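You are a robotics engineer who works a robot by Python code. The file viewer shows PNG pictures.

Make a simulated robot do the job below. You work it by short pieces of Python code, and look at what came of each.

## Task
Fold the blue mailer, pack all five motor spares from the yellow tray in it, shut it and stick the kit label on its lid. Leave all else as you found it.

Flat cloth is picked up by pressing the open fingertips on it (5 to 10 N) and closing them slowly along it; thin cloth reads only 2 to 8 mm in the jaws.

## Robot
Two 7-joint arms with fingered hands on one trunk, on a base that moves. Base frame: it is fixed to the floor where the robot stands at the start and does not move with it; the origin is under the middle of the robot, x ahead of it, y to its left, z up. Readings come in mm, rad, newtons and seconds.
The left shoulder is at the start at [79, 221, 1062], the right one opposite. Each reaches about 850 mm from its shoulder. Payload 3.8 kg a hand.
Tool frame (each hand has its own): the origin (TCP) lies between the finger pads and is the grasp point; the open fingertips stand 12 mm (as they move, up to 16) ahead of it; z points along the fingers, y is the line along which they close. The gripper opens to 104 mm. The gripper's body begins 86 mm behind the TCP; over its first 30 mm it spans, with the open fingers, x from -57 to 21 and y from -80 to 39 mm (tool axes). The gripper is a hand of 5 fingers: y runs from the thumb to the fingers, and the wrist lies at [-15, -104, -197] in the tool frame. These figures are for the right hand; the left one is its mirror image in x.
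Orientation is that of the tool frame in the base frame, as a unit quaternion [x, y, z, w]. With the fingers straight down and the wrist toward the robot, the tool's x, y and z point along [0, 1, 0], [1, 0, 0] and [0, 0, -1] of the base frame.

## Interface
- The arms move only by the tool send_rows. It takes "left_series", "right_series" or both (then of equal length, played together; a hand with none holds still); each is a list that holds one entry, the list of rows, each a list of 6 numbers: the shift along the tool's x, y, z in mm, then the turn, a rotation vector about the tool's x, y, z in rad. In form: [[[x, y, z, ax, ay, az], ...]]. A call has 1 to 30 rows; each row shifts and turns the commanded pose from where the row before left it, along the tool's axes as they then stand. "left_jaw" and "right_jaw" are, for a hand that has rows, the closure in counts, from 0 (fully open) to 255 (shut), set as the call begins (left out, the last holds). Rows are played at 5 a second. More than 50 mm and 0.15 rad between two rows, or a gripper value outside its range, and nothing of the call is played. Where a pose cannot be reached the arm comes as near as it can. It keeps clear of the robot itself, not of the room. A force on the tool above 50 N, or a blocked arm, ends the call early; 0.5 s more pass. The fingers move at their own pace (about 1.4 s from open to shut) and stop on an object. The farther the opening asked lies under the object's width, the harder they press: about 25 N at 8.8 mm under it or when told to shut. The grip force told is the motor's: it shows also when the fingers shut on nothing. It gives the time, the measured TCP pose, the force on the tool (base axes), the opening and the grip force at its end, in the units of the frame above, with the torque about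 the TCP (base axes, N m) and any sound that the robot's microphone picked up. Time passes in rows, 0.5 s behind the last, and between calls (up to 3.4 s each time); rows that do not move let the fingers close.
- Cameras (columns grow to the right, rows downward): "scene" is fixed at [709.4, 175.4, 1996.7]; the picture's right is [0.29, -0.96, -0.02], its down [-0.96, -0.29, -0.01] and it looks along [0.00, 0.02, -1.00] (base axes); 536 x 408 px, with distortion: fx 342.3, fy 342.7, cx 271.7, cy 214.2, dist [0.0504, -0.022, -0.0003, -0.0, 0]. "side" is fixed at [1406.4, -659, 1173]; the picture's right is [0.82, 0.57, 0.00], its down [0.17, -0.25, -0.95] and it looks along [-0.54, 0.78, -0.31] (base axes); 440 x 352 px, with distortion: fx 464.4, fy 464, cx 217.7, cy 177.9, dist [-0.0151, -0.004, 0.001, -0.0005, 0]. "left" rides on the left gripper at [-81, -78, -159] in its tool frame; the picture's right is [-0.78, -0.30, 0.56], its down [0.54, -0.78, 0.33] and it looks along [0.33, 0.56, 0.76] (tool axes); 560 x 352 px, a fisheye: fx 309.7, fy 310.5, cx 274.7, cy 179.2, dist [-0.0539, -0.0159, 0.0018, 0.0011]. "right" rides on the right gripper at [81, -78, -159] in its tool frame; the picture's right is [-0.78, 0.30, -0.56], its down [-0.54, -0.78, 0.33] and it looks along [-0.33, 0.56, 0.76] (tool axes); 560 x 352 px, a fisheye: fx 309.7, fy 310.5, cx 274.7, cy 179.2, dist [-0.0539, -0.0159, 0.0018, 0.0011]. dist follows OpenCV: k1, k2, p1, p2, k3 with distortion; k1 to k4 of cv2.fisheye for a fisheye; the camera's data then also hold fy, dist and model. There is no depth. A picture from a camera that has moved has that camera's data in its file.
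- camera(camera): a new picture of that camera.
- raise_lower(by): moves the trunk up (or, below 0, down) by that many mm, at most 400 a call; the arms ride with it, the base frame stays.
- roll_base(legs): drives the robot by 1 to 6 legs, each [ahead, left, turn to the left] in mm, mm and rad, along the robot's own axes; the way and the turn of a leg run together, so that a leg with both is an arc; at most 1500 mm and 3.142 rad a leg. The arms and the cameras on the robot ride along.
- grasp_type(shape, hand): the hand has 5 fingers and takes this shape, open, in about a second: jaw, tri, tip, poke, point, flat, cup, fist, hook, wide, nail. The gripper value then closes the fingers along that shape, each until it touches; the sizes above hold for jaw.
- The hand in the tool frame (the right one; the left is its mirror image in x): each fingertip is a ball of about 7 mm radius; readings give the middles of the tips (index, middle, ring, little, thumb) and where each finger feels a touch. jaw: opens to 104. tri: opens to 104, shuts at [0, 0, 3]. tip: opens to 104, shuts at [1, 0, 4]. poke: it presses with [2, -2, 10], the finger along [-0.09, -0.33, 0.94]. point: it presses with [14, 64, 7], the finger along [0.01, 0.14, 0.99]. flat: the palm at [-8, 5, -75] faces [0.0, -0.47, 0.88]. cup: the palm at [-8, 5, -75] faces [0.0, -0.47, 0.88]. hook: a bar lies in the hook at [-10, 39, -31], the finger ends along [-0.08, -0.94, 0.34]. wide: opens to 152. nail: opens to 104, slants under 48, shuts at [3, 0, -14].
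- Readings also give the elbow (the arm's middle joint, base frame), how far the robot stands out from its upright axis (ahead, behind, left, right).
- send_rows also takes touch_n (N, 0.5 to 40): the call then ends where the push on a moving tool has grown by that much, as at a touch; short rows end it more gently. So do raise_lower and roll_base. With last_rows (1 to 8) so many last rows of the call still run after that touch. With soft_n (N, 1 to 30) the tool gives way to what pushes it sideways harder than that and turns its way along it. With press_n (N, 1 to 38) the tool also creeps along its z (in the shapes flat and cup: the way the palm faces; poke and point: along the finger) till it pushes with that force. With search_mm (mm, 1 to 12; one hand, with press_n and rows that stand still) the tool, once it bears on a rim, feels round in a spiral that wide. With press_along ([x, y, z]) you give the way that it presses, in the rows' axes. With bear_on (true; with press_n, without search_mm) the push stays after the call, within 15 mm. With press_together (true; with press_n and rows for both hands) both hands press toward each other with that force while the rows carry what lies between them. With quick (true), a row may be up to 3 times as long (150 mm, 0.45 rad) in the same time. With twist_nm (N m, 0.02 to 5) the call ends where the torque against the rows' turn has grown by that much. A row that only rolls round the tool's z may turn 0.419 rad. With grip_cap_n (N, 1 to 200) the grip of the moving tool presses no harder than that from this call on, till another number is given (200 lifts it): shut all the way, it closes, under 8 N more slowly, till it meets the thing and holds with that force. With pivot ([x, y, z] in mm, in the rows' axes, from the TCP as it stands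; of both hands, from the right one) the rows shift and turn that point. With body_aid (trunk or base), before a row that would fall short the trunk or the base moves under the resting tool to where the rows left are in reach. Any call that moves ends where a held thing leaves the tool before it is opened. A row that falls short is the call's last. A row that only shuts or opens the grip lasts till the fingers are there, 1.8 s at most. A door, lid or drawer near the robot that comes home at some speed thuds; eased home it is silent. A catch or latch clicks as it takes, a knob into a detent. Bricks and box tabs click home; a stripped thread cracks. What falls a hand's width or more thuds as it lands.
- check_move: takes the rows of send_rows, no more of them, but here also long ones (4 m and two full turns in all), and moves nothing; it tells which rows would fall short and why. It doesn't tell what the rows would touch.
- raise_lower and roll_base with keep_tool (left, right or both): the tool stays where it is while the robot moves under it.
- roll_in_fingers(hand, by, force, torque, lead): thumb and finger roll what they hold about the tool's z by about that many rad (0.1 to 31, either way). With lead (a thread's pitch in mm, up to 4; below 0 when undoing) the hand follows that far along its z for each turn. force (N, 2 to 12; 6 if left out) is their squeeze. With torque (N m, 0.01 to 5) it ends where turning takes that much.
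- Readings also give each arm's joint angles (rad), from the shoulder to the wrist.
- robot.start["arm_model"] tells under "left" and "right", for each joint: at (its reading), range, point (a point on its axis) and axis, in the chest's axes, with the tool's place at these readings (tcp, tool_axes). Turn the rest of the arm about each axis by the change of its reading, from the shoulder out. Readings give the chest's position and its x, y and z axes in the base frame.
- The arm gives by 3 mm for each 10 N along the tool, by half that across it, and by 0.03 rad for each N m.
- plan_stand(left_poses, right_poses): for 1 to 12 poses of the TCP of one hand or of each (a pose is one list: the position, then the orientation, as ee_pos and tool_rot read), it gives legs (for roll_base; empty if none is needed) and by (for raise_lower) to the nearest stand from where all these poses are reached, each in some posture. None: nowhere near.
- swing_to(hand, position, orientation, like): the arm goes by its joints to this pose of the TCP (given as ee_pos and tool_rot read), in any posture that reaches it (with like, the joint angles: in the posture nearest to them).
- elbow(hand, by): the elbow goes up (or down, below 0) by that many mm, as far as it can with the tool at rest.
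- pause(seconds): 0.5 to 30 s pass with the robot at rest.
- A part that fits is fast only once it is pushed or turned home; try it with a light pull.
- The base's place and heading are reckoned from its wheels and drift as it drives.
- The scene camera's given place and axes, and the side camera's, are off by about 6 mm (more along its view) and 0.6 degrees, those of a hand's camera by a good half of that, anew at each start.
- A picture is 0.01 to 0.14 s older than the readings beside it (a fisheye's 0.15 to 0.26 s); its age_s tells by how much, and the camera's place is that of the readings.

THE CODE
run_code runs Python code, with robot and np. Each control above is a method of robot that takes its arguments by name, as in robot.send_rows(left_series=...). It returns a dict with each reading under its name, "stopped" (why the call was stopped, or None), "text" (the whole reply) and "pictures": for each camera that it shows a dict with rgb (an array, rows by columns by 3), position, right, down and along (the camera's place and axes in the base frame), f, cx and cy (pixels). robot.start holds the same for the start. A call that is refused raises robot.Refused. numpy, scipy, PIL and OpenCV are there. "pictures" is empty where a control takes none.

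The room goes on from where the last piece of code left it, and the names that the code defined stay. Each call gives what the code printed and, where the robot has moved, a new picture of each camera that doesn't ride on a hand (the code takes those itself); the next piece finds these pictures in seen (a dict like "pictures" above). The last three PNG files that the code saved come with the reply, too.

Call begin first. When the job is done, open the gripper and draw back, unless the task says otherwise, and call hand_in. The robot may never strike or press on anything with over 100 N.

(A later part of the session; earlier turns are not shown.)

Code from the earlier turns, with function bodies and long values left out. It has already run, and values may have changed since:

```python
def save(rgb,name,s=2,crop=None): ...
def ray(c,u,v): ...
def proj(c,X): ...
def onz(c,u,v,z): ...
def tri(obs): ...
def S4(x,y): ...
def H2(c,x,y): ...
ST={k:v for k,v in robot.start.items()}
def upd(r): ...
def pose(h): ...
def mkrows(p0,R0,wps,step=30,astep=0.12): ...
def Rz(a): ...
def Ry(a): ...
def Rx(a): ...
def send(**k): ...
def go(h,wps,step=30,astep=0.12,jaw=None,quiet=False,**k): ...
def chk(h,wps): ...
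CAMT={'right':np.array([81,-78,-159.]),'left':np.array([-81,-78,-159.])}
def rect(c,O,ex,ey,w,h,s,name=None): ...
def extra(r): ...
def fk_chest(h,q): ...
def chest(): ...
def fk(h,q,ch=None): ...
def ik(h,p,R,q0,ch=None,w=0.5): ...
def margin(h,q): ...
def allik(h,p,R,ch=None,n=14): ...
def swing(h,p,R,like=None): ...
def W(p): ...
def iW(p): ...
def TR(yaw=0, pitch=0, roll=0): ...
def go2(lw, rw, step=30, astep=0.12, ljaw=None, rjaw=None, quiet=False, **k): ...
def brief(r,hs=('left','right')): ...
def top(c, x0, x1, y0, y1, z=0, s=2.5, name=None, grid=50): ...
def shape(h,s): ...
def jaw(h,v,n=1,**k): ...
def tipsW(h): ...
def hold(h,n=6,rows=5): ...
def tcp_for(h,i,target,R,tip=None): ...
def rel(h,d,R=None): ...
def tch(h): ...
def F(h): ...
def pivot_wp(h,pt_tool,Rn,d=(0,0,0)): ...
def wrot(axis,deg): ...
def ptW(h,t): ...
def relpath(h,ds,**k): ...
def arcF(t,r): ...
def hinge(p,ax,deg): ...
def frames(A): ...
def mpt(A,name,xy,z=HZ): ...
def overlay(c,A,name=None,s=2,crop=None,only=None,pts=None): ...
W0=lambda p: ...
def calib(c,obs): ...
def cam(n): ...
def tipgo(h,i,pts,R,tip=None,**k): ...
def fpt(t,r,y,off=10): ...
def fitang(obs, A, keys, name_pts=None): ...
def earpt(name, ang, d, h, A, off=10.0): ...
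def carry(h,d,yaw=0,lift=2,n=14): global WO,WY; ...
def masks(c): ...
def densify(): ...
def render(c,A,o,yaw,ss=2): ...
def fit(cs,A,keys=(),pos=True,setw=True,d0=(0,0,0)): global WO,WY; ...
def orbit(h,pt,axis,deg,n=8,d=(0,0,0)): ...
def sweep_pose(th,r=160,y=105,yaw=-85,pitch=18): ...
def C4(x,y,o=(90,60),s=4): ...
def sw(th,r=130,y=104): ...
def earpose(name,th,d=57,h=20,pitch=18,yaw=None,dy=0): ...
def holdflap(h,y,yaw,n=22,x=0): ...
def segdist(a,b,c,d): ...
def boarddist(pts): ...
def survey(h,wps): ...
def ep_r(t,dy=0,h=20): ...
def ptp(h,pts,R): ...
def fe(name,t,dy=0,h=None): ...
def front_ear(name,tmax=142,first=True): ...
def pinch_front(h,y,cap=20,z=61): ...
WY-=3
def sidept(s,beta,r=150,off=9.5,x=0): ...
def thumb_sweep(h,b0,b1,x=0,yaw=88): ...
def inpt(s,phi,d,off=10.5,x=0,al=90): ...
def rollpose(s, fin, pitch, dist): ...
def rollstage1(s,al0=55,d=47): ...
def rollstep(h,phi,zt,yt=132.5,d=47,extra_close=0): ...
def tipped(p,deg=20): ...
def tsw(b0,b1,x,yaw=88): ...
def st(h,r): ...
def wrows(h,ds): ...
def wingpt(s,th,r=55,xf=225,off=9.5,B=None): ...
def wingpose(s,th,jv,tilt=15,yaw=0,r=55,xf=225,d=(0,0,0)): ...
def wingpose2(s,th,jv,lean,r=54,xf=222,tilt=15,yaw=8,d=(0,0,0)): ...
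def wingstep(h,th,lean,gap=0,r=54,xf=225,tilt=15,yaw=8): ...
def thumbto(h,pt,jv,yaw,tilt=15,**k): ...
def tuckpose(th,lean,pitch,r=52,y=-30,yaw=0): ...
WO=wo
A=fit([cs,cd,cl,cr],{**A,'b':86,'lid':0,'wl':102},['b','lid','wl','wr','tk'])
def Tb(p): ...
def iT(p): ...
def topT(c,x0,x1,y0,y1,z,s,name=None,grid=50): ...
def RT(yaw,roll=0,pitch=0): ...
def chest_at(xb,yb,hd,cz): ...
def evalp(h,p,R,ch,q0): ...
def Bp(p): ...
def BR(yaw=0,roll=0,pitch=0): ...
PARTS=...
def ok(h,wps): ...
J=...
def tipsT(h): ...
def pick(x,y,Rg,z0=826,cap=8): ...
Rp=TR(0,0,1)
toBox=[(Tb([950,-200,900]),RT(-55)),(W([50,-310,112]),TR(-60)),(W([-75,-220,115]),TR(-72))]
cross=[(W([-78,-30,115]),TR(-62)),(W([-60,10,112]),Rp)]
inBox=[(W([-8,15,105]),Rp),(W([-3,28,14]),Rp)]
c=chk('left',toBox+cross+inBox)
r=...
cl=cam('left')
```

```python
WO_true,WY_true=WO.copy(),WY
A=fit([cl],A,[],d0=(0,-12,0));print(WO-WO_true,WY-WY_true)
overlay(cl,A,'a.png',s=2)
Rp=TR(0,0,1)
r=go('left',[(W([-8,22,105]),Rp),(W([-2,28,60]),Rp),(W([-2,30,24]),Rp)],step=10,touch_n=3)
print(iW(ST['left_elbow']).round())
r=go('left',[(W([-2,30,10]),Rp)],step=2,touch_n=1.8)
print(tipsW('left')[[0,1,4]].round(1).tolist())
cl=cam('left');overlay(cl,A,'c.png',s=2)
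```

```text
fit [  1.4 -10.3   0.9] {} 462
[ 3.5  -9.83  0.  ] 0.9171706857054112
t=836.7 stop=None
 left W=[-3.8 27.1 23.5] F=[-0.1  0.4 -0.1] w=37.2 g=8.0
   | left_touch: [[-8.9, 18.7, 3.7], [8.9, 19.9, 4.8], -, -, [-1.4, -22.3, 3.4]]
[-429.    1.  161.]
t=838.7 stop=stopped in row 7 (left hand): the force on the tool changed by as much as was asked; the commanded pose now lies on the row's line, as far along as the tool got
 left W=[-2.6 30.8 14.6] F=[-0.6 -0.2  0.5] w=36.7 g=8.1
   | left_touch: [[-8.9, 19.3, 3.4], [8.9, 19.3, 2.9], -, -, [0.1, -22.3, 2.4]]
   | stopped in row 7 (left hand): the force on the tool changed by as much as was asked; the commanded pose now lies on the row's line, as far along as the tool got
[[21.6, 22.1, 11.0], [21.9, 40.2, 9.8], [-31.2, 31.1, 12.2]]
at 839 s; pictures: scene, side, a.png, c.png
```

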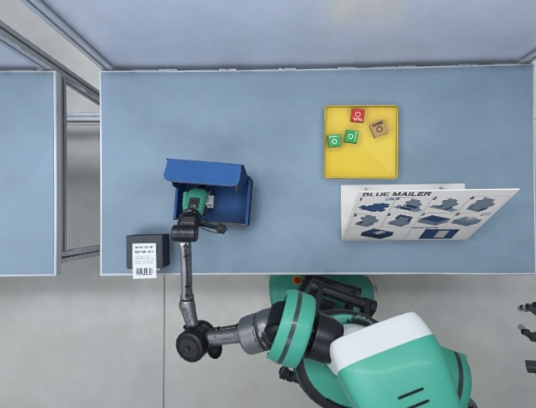

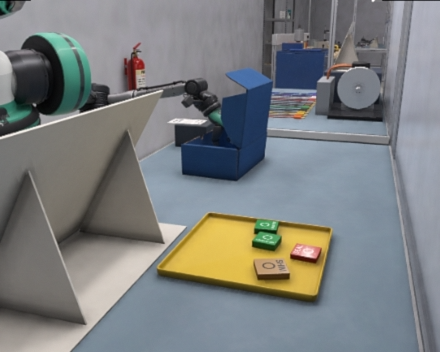

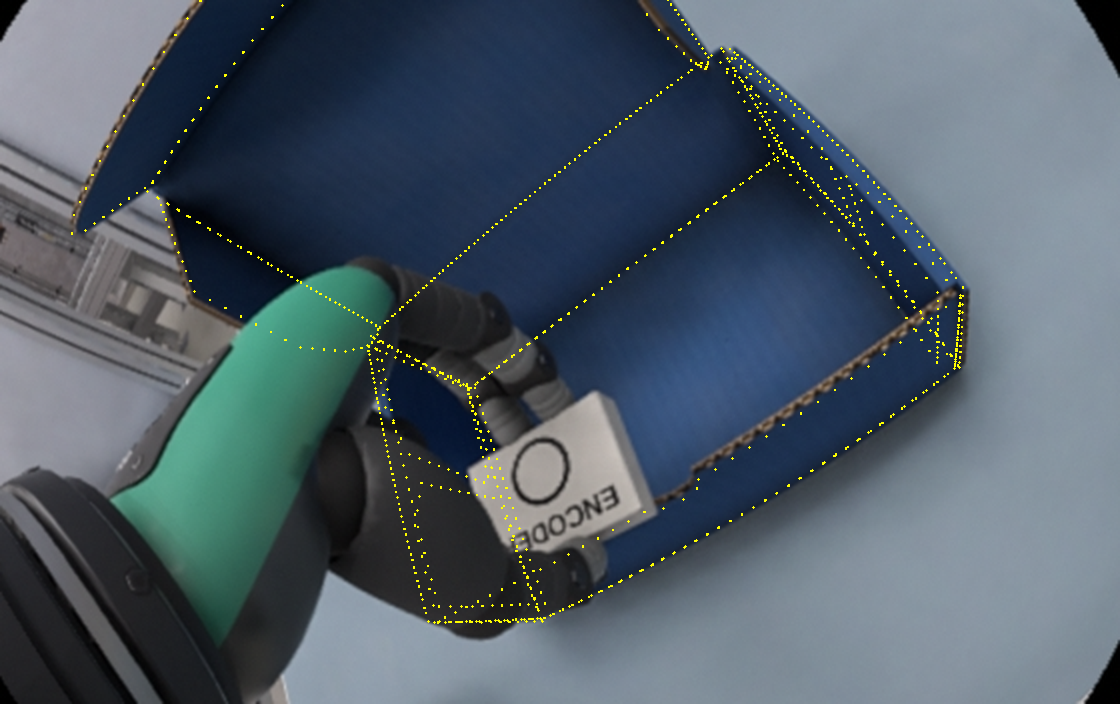

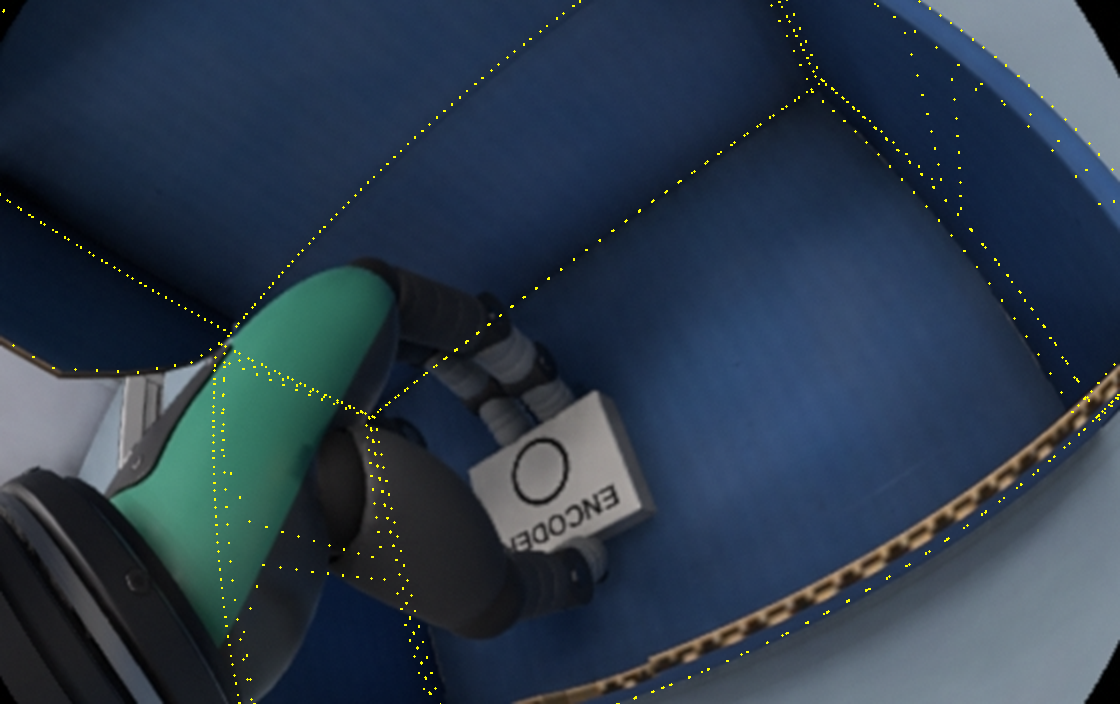

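```python
def leave_box(jv=120):
    relpath('left',[[0,0,0.7]],step=2,quiet=True)
    r=jaw('left',jv,4)
    p=iW(pose('left')[0]);R=pose('left')[1]
    r=go('left',[(W([p[0],p[1],60]),R),(W([-8,p[1]*0.7,105]),R),(W([-60,10,113]),TR(0,0,1))],step=14,quiet=True)
    c=cam('left');print('out',r['stopped'],F('left'));return c
def back_path(): return [(W([-78,-30,115]),TR(-62)),(W([-75,-220,115]),TR(-72)),(W([50,-310,112]),TR(-60)),(Tb([970,-210,900]),RT(-60))]
def steps(wps,step=25):
    for w_ in wps:
        r=go('left',[w_],step=step,astep=0.11,quiet=True);print(r['stopped'],'el',iW(ST['left_elbow']).round(),ST['left_joint angles'],ST['left_width'],[l for l in extra(r) if 'reach' in l or 'heard' in l])
        if r['stopped'] or 'out of reach' in r['text']: raise Exception('stop')
cl=leave_box();overlay(cl,A,'a.png',s=2)
(x,y),yw,w=PARTS['brown'];Rg=RT(yw,1)
wp=back_path()+[(Tb([1020,-330,865]),Rg),(Tb([x,y,842]),Rg)]
c=chk('left',wp);print(c['text'][:200])
```

```text
out None [ 0.3 -0.4  0.5]
left hand would fall short: row 11, 12 (row 11: joint 1, 2 at its end (1 is at the shoulder); short by 4.0 mm and 0.0 rad; another posture of the arm reaches the last pose; with body_aid the robot looks for a place from which the rows are in reach)
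left fingertips at the last pose, as now bent (base frame): [[1120.0, -103.0, 840.0], [1135.0, -93.0, 840.0], [1122.0, -50.0, 899.0], [1130.0, -43.0, 907.0], [1086.0, -41.0, 841.0]]
left hand would fall short: row 11, 12 (row 11: joint 1, 2 at its end (1 is at the shoulder); short by 4.0 mm and 0.0 rad; another posture of the arm reaches the last pose; with body_aid the robot loo
at 844 s; pictures: scene, side, a.png
```

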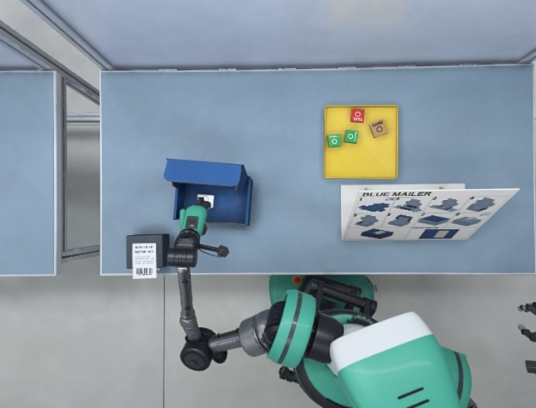

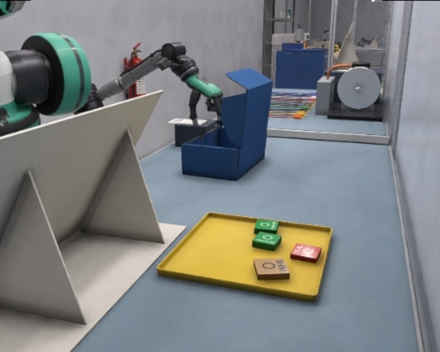

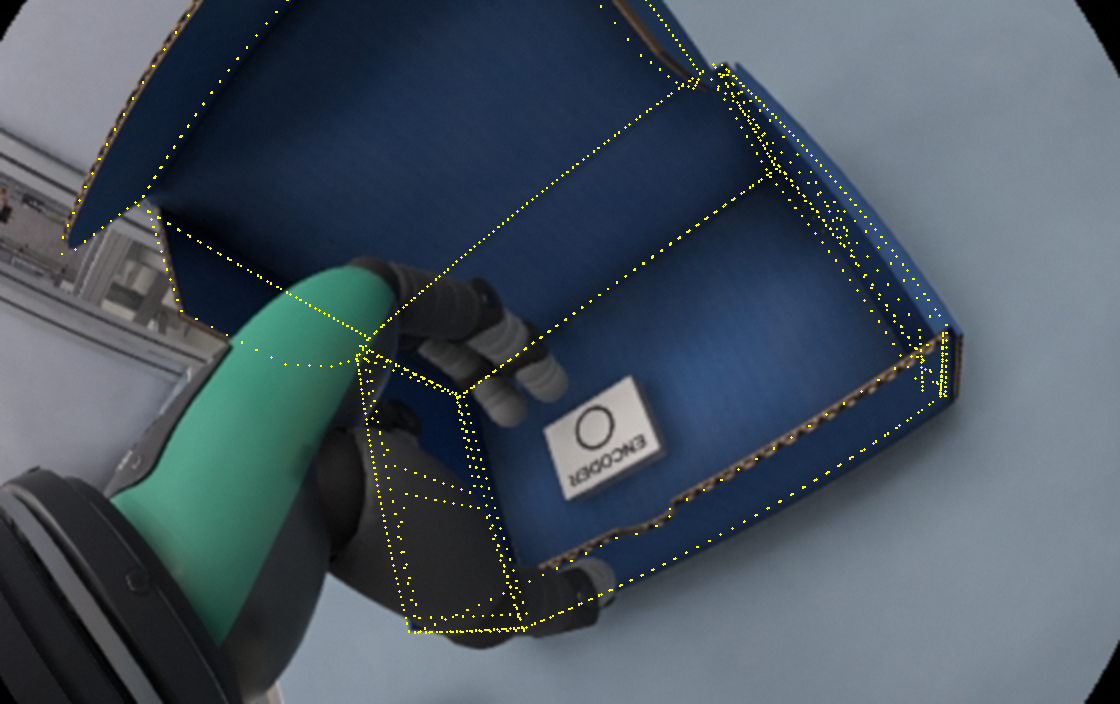

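```python
A=fit([cl],A,[],d0=(-6,0,-2));print(WO,WY)
top(cl,-80,80,-120,120,15,4,'a.png',grid=20)
bp=back_path();steps(bp[:2])
ez=iW(ST['left_elbow'])[2]
if ez>115: r=upd(robot.elbow(hand='left',by=float(105-ez)));print(iW(ST['left_elbow']).round(),ST['left_joint angles'])
wp=bp[2:]+[(Tb([1020,-330,865]),Rg),(Tb([x,y,842]),Rg)]
c=chk('left',wp);print(c['text'][:200])
```

```text
fit [-2.4 -3.1 -0.6] {} 291
[714.29 394.65 801.  ] 12.082011695913463
None el [-402.   10.  164.] [-0.716, 0.845, 1.471, 1.967, 1.93, -1.754, -0.988] 54.7 []
None el [-359.   24.  182.] [-0.724, 1.012, 1.314, 2.417, 1.944, -1.464, -0.609] 54.7 []
[-326.   -9.  105.] [-0.22, 0.859, 0.976, 2.419, 1.782, -1.745, -0.534]
every row is in reach
left fingertips at the last pose, as now bent (base frame): [[1119.0, -101.0, 837.0], [1134.0, -91.0, 837.0], [1122.0, -48.0, 896.0], [1130.0, -41.0, 903.0], [1085.0, -39.0, 838.0]]
every row is in reach
left fingertips at the last pose, as now bent (base frame): [[1119.0, -101.0, 837.0], [1134.0, -91.0, 837.0], [1122.0, -48.0, 896.0], [1130.0, -41.0, 903.0], [1085.0, -39.0, 838.
at 850 s; pictures: scene, side, a.png
```

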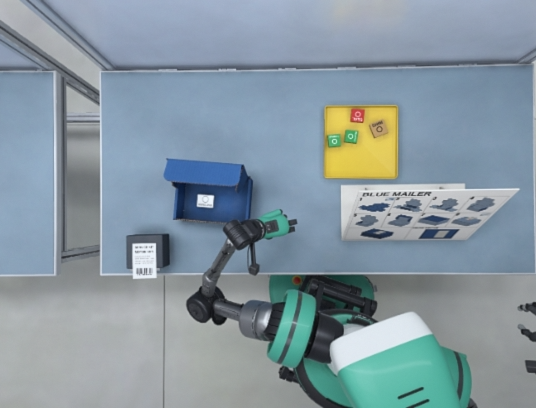

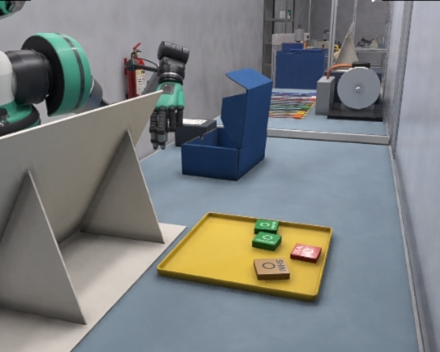

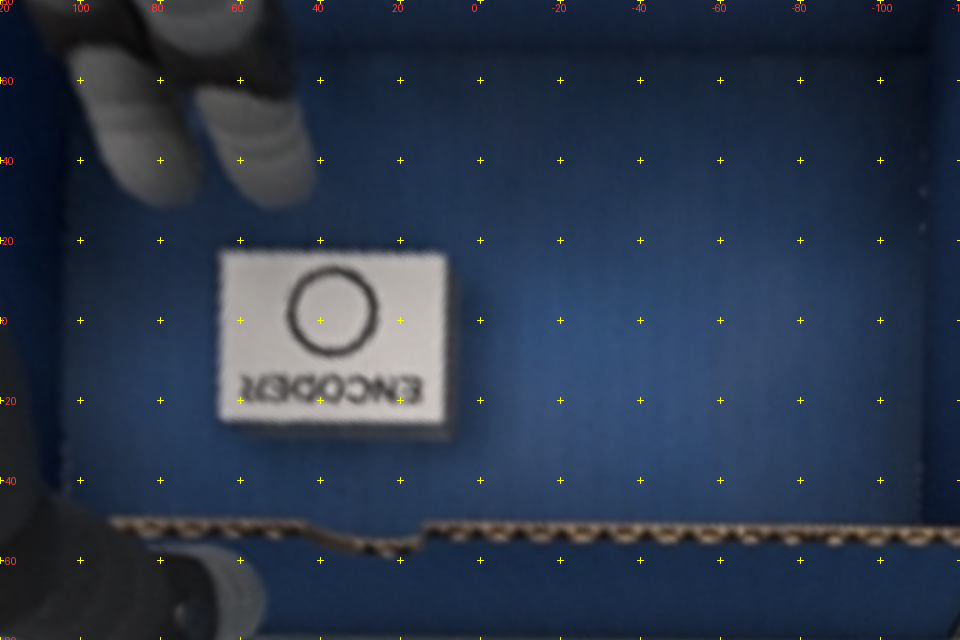

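```python
jaw('left',98,1)
steps(wp)
cl=cam('left');topT(cl,980,1100,-450,-330,812,7,'a.png',grid=20);print(tipsT('left')[[0,1,4]].round(1).tolist())
J=fk('left',ST['left_joint angles'])[2];print(boarddist(J[3]+(J[5]-J[3])*np.linspace(0,1,15)[:,None]))
```

```text
None el [-223.   15.  272.] [0.009, 1.578, 0.361, 2.166, 1.787, -1.042, -0.216] 63.4 []
None el [-108.  -91.  376.] [-0.632, 2.25, 0.682, 1.552, 2.286, -0.689, -0.454] 63.4 []
None el [ -42. -193.  303.] [-1.138, 2.567, 1.192, 1.044, 2.194, -0.852, -0.63] 63.4 []
None el [ -42. -194.  302.] [-1.138, 2.566, 1.19, 1.045, 2.194, -0.85, -0.63] 63.4 ['left hand out of reach, approached as far as the arm can: row 1 (row 1: joint 1, 2 at its end (1 is at the shoulder); short by 26.0 mm and 0.0 rad)']
Traceback (most recent call last):
  File "code141", line 3, in <module>
    steps(wp)
    ~~~~~^^^^
  File "code139", line 12, in steps
    if r['stopped'] or 'out of reach' in r['text']: raise Exception('stop')
                                                    ^^^^^^^^^^^^^^^^^^^^^^^
Exception: stop
at 856 s; pictures: scene, side
```

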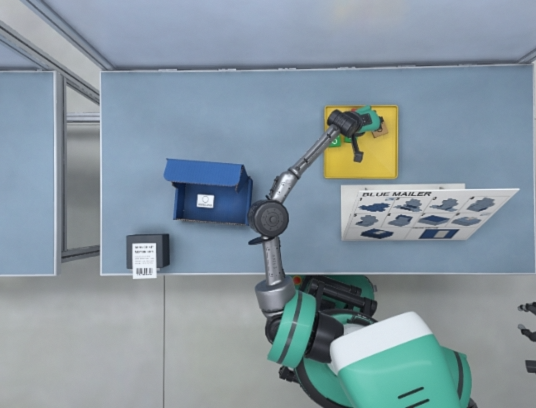

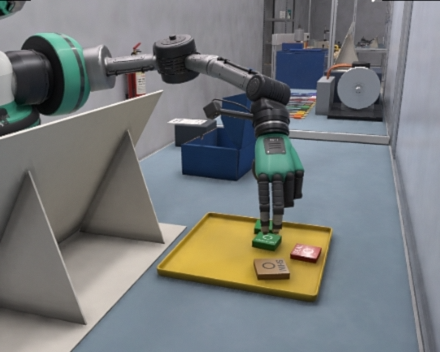

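```python
steps([bp[3],bp[2]])
ez=iW(ST['left_elbow'])[2]
r=upd(robot.elbow(hand='left',by=float(170-ez)));print(iW(ST['left_elbow']).round(),ST['left_joint angles'])
steps([bp[3]])
print(ok('left',wp[2:]))
```

```text
None el [-109.  -74.  335.] [-0.81, 2.126, 0.977, 1.569, 2.042, -0.806, -0.339] 63.4 []
None el [-223.   19.  273.] [-0.518, 1.578, 0.887, 2.169, 1.773, -1.04, -0.208] 63.4 []
[-223.   19.  273.] [-0.518, 1.578, 0.888, 2.169, 1.773, -1.04, -0.209]
None el [-107.  -74.  337.] [-0.826, 2.143, 0.974, 1.555, 2.059, -0.798, -0.349] 63.4 []
False
at 862 s; pictures: scene, side
```

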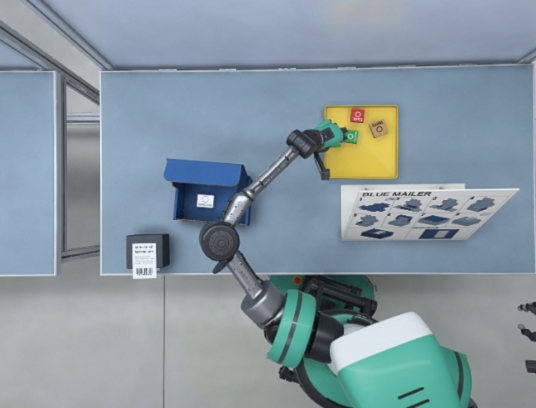

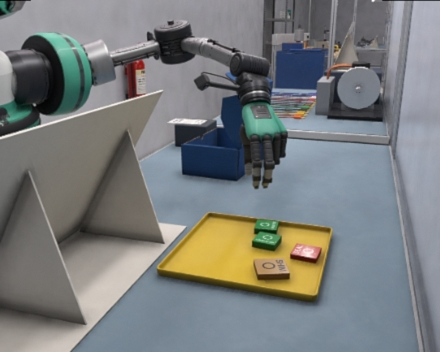

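```python
steps([(W([50,-310,135]),TR(-60))])
QMID=[0.5,1.3,-0.05,2.15,1.6,-1.3,-0.22]
q,e=ik('left',W([50,-310,135]),TR(-60),QMID);print(q,e,iW(fk('left',q)[2][3]).round())
q0_=np.array(ST['left_joint angles'])
print([iW(fk('left',q0_+(q-q0_)*t)[0]).round().tolist() for t in(0.25,.5,.75)])
r=swing('left',W([50,-310,135]),TR(-60),like=q)
print(iW(ST['left_elbow']).round(),ok('left',wp[1:]))
```

```text
None el [-220.   15.  278.] [-0.463, 1.593, 0.909, 2.159, 1.808, -1.103, -0.187] 63.4 []
[ 0.57  1.32 -0.02  2.16  1.64 -1.33 -0.16] 0.0002454905246043756 [-204.    3.  206.]
[[52.0, -290.0, 135.0], [52.0, -284.0, 134.0], [51.0, -292.0, 133.0]]
t=866.8 stop=None
 left W=[  49.5 -310.1  134.8] F=[0.5 0.4 0.4] w=63.4 g=0.1
[0.579, 1.333, -0.021, 2.155, 1.66, -1.325, -0.15]
[-207.    4.  207.] True
at 867 s; pictures: scene, side
```

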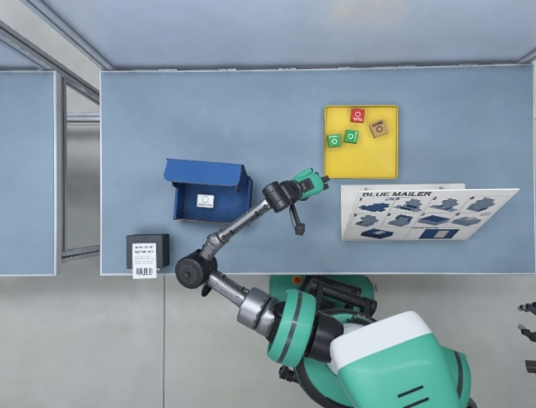

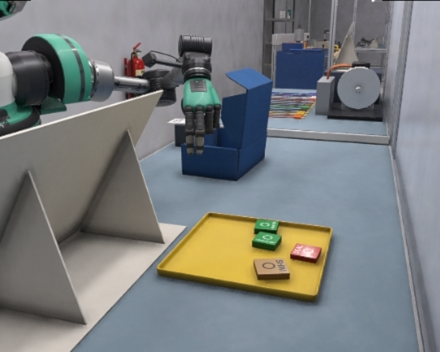

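```python
QMID=list(ST['left_joint angles'])
def armclear():
    J=fk('left',ST['left_joint angles'])[2];return round(boarddist(J[3]+(J[5]-J[3])*np.linspace(0,1,15)[:,None])),round(boarddist(J[3:4]))
steps(wp[1:3]);print(armclear())
steps(wp[3:],step=12);print(armclear())
cl=cam('left');topT(cl,980,1100,-450,-330,812,7,'a.png',grid=20);print(tipsT('left')[[0,1,4]].round(1).tolist())
```

```text
None el [ -97. -104.  153.] [1.164, 0.827, -0.527, 1.574, 1.272, -1.433, -0.274] 63.4 []
None el [ -48. -228.  171.] [1.4, 0.415, -0.688, 1.012, 1.18, -1.34, -0.579] 63.4 []
(139, 207)
None el [ -44. -299.  206.] [1.539, 0.169, -0.735, 0.581, 1.152, -1.215, -0.71] 63.4 []
(84, 135)
[[1043.4, -434.4, 839.0], [1061.6, -428.3, 838.7], [1026.8, -356.7, 839.8]]
at 872 s; pictures: scene, side, a.png
```

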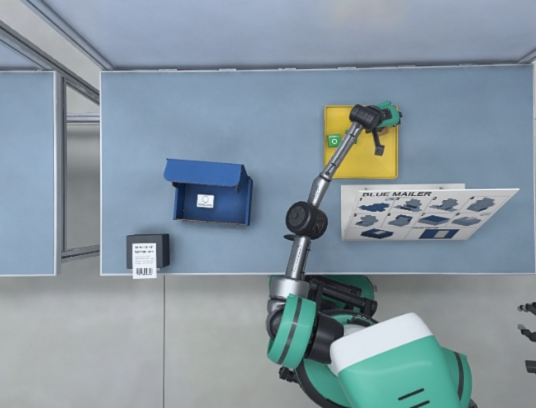

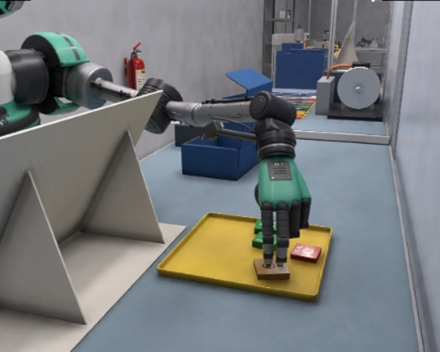

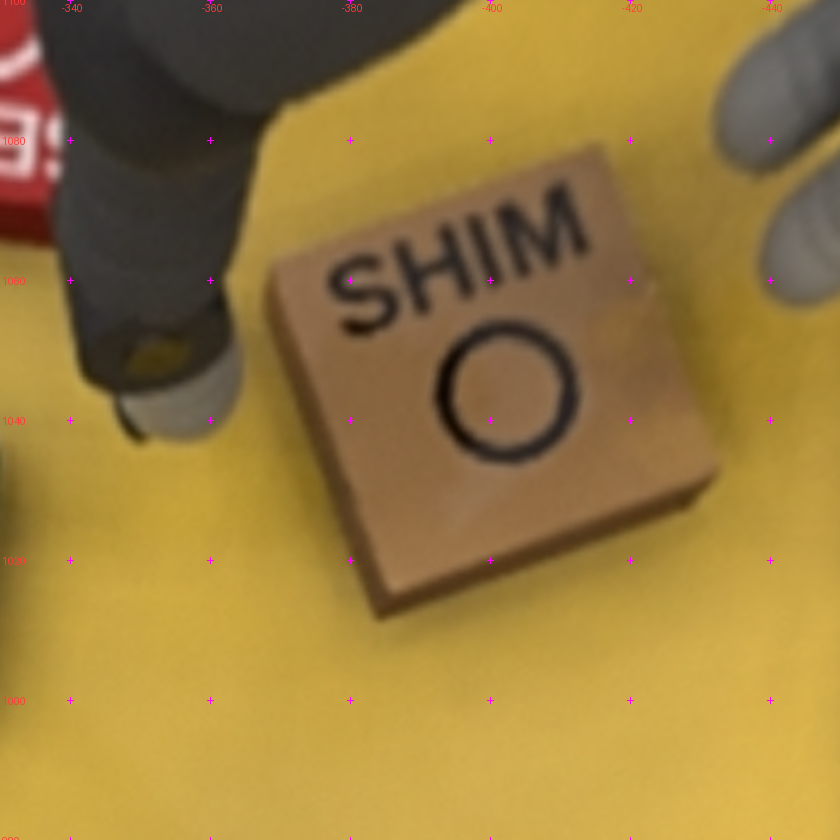

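```python
Rg=RT(-71,1)
r=pick(1043.5,-398.5,Rg,z0=828);print(armclear())
cl=cam('left');save(cl['rgb'],'a.png',2)
def grab(cap=8):
    relpath('left',[[0,0,0.4]],step=2,quiet=True)
    r=jaw('left',255,5,grip_cap_n=cap);print('grip',ST['left_width'],ST['left_grasp_force'],tch('left'),tipsT('left')[[0,1,4]].round(1).tolist())
    r=relpath('left',[[0,0,25]],step=6,quiet=True);print('lift',r['stopped'],ST['left_width'],ST['left_grasp_force'],tch('left'))
if tipsT('left')[[0,1,4],2].max()<815:
    grab();cl=cam('left');save(cl['rgb'],'c.png',2)
```

```text
down stopped in row 9 (left hand): the force on the tool changed by as much as was asked; the commanded pose now lies on the row's line, as far along as the tool got [[1047.5, -437.0, 812.0], [1062.9, -432.3, 811.9], [1029.4, -360.2, 813.7]] [0.  0.6 0.8] ['left_touch: [[-12.9, 41.9, 11.8], [8.5, 39.3, 11.9], -, -, -]']
(76, 121)
grip 44.0 8.2 ['left_mean force: [0.1, 0.07, 0.37]', 'left_touch: [[-8.9, 24.4, 5.1], [8.6, 24.8, 4.5], -, -, [0.5, -26.3, 2.4]]'] [[1044.4, -428.1, 812.1], [1060.1, -422.2, 812.4], [1032.9, -367.7, 813.9]]
lift None 44.4 8.6 ['left_touch: [[-9.1, 23.8, 3.1], [8.3, 24.3, 3.8], -, -, [-0.4, -26.3, 2.6]]']
at 879 s; pictures: scene, side, a.png, c.png
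```

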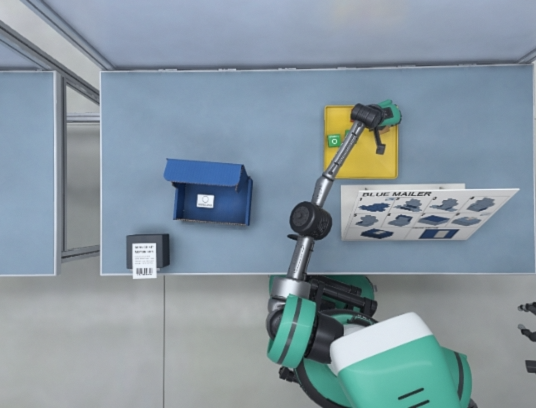

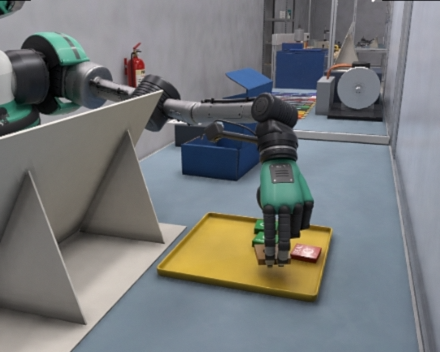

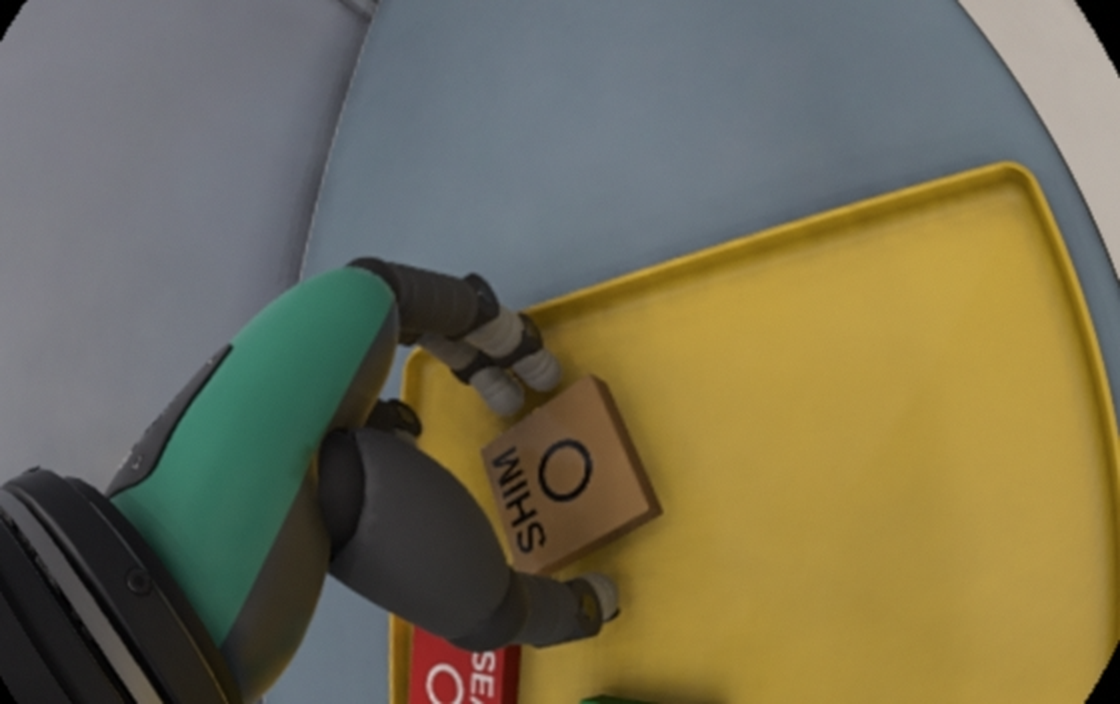

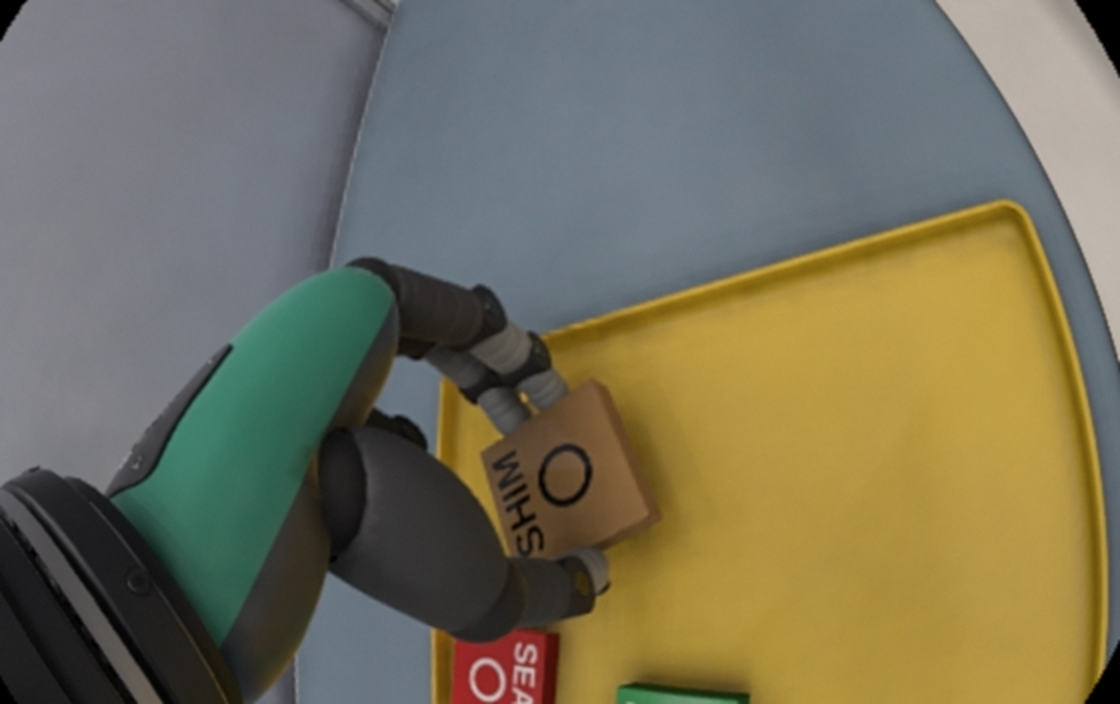

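```python
def carry_in(roll=1):
    steps([(Tb([975,-215,900]),RT(-60,roll*0.5)),(W([50,-310,125]),TR(-60)),(W([-75,-220,115]),TR(-72))],step=22)
    ez=iW(ST['left_elbow'])[2]
    if ez<170: upd(robot.elbow(hand='left',by=float(190-ez)))
    steps([(W([-78,-30,115]),TR(-62)),(W([-60,0,113]),TR(0,0,1))],step=22)
    return cam('left')
def put(x,y,ztouch,roll=1,yaw=0):
    R=TR(yaw,0,roll)
    r=go('left',[(W([-4,y,105]),R),(W([x,y,70]),R),(W([x,y,ztouch+8]),R)],step=10,touch_n=3,quiet=True)
    print('near',r['stopped'],iW(pose('left')[0]).round(1))
    if r['stopped']: raise Exception('early touch')
    r=go('left',[(W([x,y,ztouch-5]),R)],step=2,touch_n=1.8,quiet=True)
    print('down',r['stopped'] is not None,iW(pose('left')[0]).round(1),F('left'),tch('left'))
steps([(Tb([1020,-330,868]),Rg)],step=15)
cl=carry_in();A=fit([cl],A,[])
put(6,-26,14.6)
cl=cam('left');overlay(cl,A,'c.png',s=2)
```

```text
None el [ -50. -228.  172.] [1.382, 0.414, -0.665, 1.026, 1.164, -1.346, -0.579] 44.4 []
None el [ -94. -117.  157.] [1.169, 0.789, -0.527, 1.527, 1.243, -1.435, -0.298] 44.4 []
None el [-207.    4.  210.] [0.517, 1.337, -0.009, 2.166, 1.634, -1.286, -0.164] 45.1 []
None el [-322.  -19.   96.] [-0.185, 0.829, 0.96, 2.419, 1.772, -1.78, -0.539] 44.0 []
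None el [-403.    9.  172.] [-0.749, 0.846, 1.477, 1.965, 1.939, -1.733, -0.995] 44.4 []
None el [-457.  -18.  156.] [-0.798, 0.644, 1.545, 2.276, 1.405, -1.422, -0.01] 44.4 []
fit [ 3.   3.4 -0.2] {} 251
near None [  5.1 -26.1  21.4]
down True [  7.  -26.1  14.3] [0.7 0.4 0.5] ['left_touch: [[-8.3, 23.7, 3.7], [9.6, 23.9, 3.6], -, -, [0.0, -26.5, 2.7]]']
at 900 s; pictures: scene, side, c.png
```

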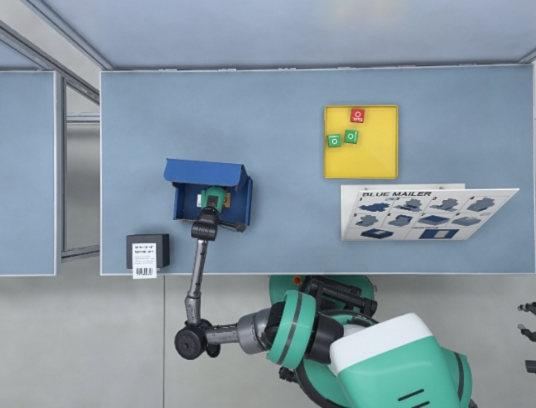

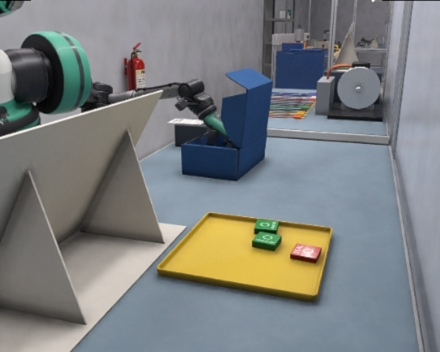

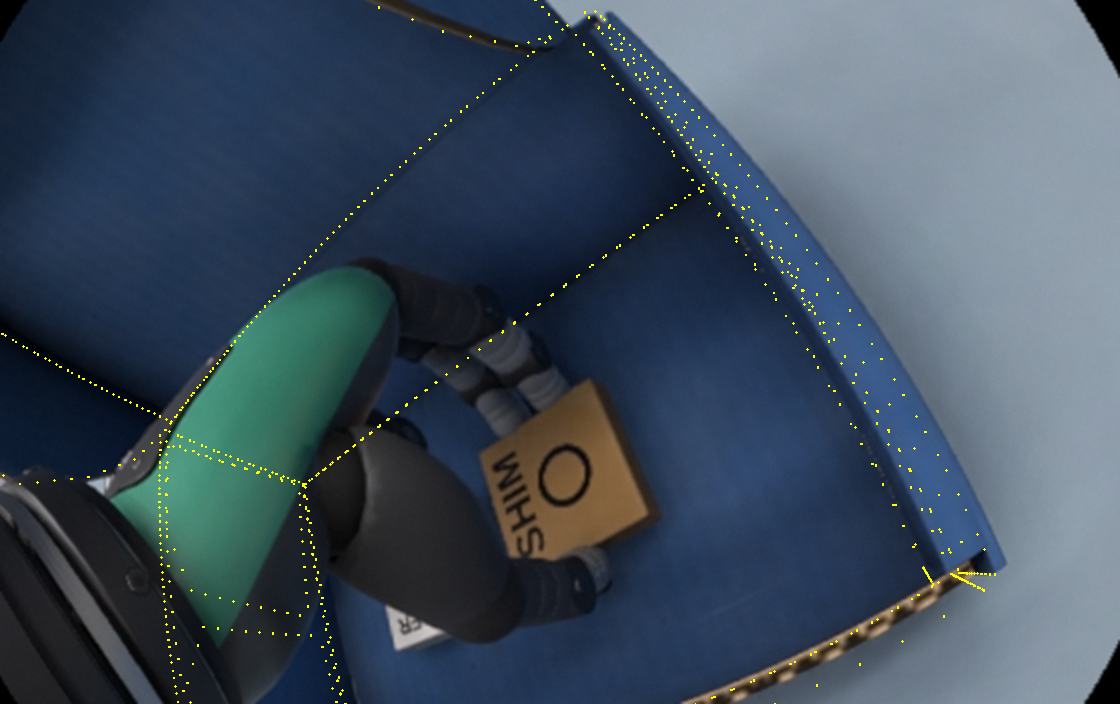

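```python
def leave_box(jv=120):
    relpath('left',[[0,0,0.7]],step=2,quiet=True)
    r=jaw('left',jv,4)
    p=iW(pose('left')[0]);R=pose('left')[1]
    r=go('left',[(W([p[0],p[1],70]),R),(W([-2,p[1]*0.7,105]),R),(W([-55,0,115]),TR(0,0,1))],step=14,quiet=True)
    c=cam('left');print('out',r['stopped'],F('left'));return c
def to_mid():
    steps([(W([-78,-30,117]),TR(-62)),(W([-75,-220,117]),TR(-72))])
    ez=iW(ST['left_elbow'])[2]
    if ez>115: upd(robot.elbow(hand='left',by=float(105-ez)))
    steps([(W([50,-310,135]),TR(-60))])
    q0_=np.array(ST['left_joint angles']);q,e=ik('left',W([50,-310,135]),TR(-60),QMID)
    dev=max(np.linalg.norm(fk('left',q0_+(q-q0_)*t)[0]-W([50,-310,135])) for t in(.25,.5,.75));print('swing dev',round(dev))
    if dev>60: raise Exception('swing')
    swing('left',W([50,-310,135]),TR(-60),like=q)
cl=leave_box(116);top(cl,-80,80,-120,120,13,4,'b.png',grid=20)
to_mid()
(x,y),yw,w=PARTS['gA'];Rg=RT(yw,1)
wp=[(Tb([985,-170,900]),RT(-35)),(Tb([1005,-235,860]),Rg),(Tb([x+3,y,842]),Rg)]
print(ok('left',wp),[evalp('left',p,R,chest(),[1.2,0.8,-0.5,1.5,1.2,-1.4,0])[2:4] for p,R in wp])
jaw('left',112,1);steps(wp);print(armclear())
cl=cam('left');topT(cl,940,1060,-310,-190,814,7,'a.png',grid=20);print(tipsT('left')[[0,1,4]].round(1).tolist())
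```

```text
out None [ 0.9 -0.8  0.4]
None el [-400.    4.  168.] [-0.684, 0.852, 1.456, 1.953, 1.911, -1.772, -0.993] 56.3 []
None el [-357.   19.  178.] [-0.688, 1.002, 1.286, 2.405, 1.939, -1.489, -0.621] 56.3 []
None el [-224.   12.  284.] [-0.056, 1.602, 0.476, 2.154, 1.829, -1.077, -0.22] 56.3 []
swing dev 12
t=915.2 stop=None
 left W=[  50.3 -310.5  134.4] F=[ 0.2 -0.4 -0.1] w=56.3 g=0.1
[0.555, 1.319, -0.014, 2.145, 1.649, -1.326, -0.176]
True [(np.float64(194.78532025118196), np.float64(98.34279377861762)), (np.float64(96.44405898816518), np.float64(136.11325913948107)), (np.float64(95.61551806284544), np.float64(142.7314227107762))]
None el [-117.  -88.  159.] [1.08, 0.911, -0.494, 1.679, 1.049, -1.396, 0.155] 57.1 []
None el [ -81. -167.  139.] [1.178, 0.614, -0.705, 1.578, 0.471, -1.609, 0.885] 57.1 []
None el [ -84. -177.  128.] [1.161, 0.586, -0.724, 1.553, 0.447, -1.588, 0.901] 57.1 []
(96, 263)
[[1040.1, -253.5, 835.5], [1039.2, -234.7, 835.8], [966.6, -246.8, 837.1]]
at 920 s; pictures: scene, side, b.png, a.png
```

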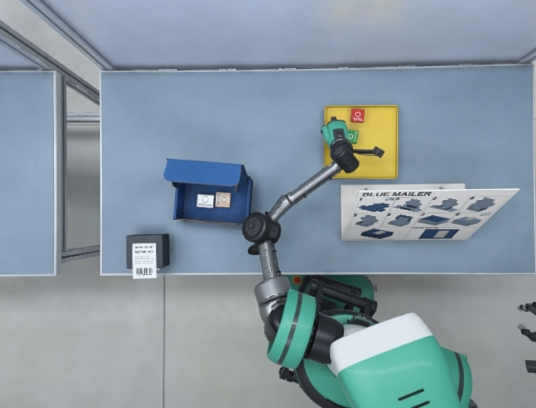

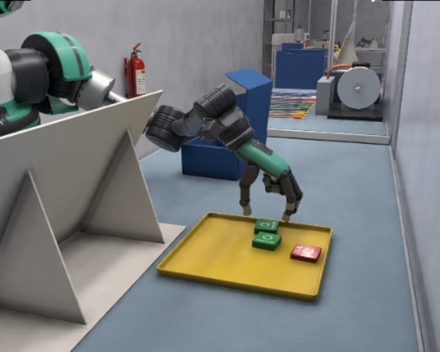

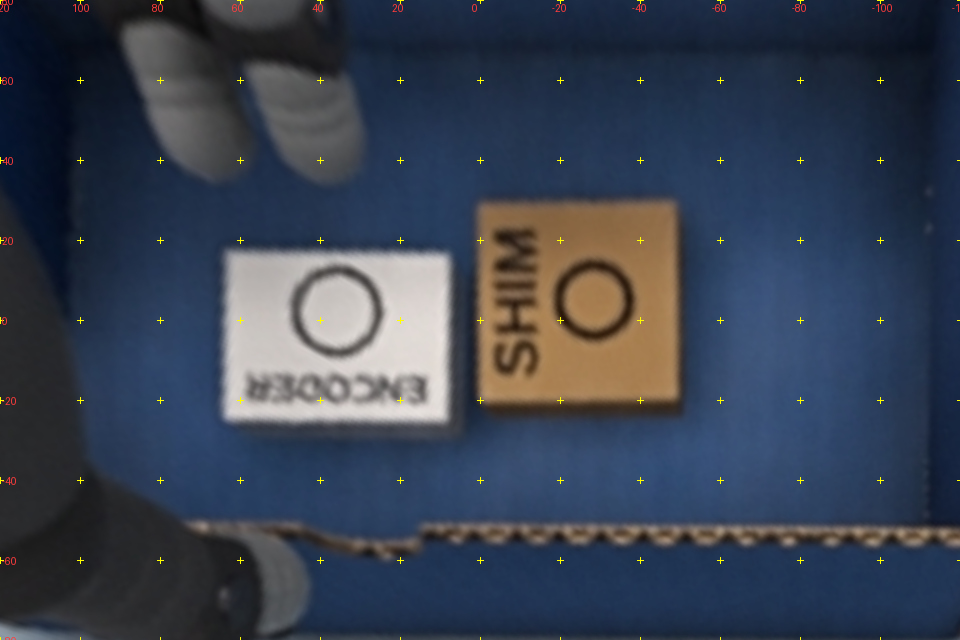

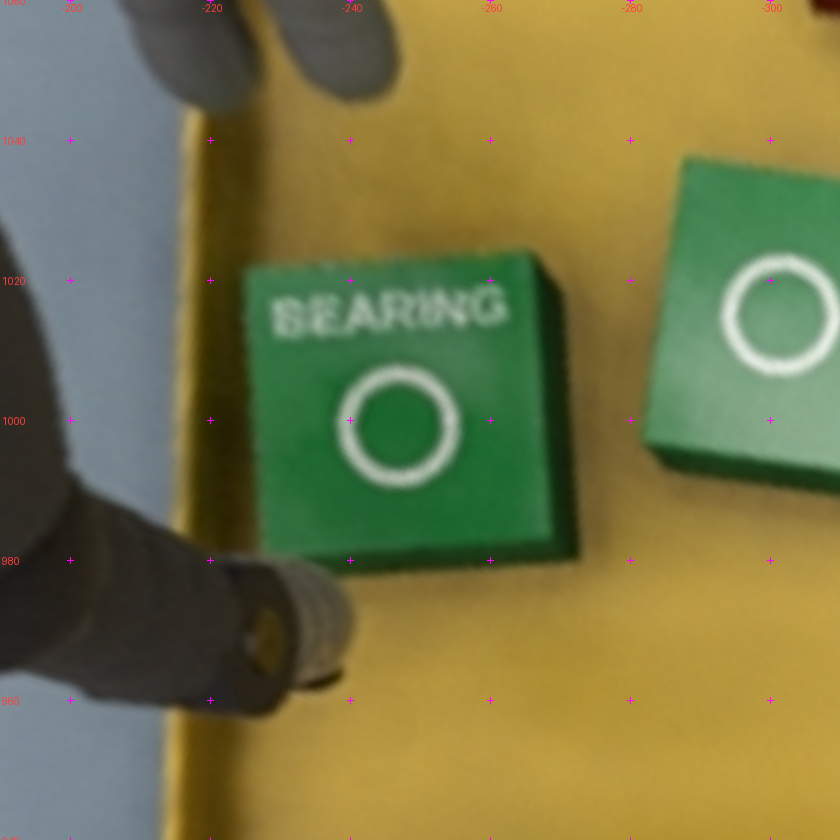

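```python
r=pick(1002,-248,Rg,z0=828)
assert tipsT('left')[[0,1,4],2].max()<815
grab();cl=cam('left');save(cl['rgb'],'a.png',1.5)
assert ST['left_width']>30
steps([(Tb([1005,-235,865]),Rg),(Tb([985,-180,900]),RT(-35))],step=15)
cl=carry_in();A=fit([cl],A,[])
put(5,-25,24)
cl=cam('left');overlay(cl,A,'c.png',s=2)
```

```text
down stopped in row 9 (left hand): the force on the tool changed by as much as was asked; the commanded pose now lies on the row's line, as far along as the tool got [[1036.9, -255.9, 811.5], [1035.4, -237.7, 811.8], [963.3, -249.4, 812.4]] [0.1 0.3 1. ] ['left_touch: [-, [9.9, 35.7, 11.4], -, -, -]']
grip 37.1 7.9 ['left_mean force: [-0.1, 0.1, 0.26]', 'left_touch: [[-9.4, 20.2, 3.9], [8.8, 19.5, 3.9], -, -, [0.0, -21.9, 3.1]]'] [[1027.6, -255.2, 813.1], [1027.2, -237.2, 813.2], [974.6, -248.7, 813.9]]
lift None 37.0 8.1 ['left_touch: [[-9.3, 19.8, 4.1], [8.9, 20.0, 4.3], -, -, [-0.4, -22.1, 3.5]]']
None el [ -82. -169.  142.] [1.187, 0.613, -0.71, 1.576, 0.476, -1.616, 0.883] 37.0 []
None el [-111.  -98.  158.] [1.091, 0.871, -0.501, 1.667, 1.014, -1.414, 0.162] 37.0 []
None el [ -98. -119.  156.] [1.162, 0.791, -0.538, 1.527, 1.244, -1.417, -0.29] 37.0 []
None el [-212.    1.  217.] [0.534, 1.353, -0.031, 2.147, 1.66, -1.278, -0.178] 36.9 []
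None el [-327.  -22.  101.] [-0.197, 0.831, 0.956, 2.409, 1.759, -1.772, -0.559] 36.9 []
None el [-407.    7.  178.] [-0.798, 0.85, 1.501, 1.953, 1.962, -1.709, -1.023] 36.8 []
None el [-454.  -15.  160.] [-0.806, 0.661, 1.543, 2.253, 1.414, -1.419, -0.01] 36.9 []
fit [2.1 0.6 0.4] {} 387
near None [  3.9 -25.7  31.7]
down True [  4.6 -25.2  27.1] [-0.  -1.   0.5] ['left_touch: [[-9.2, 19.2, 4.4], [8.6, 19.0, 4.5], -, -, [-0.5, -22.8, 4.0]]']
at 948 s; pictures: scene, side, a.png, c.png
```

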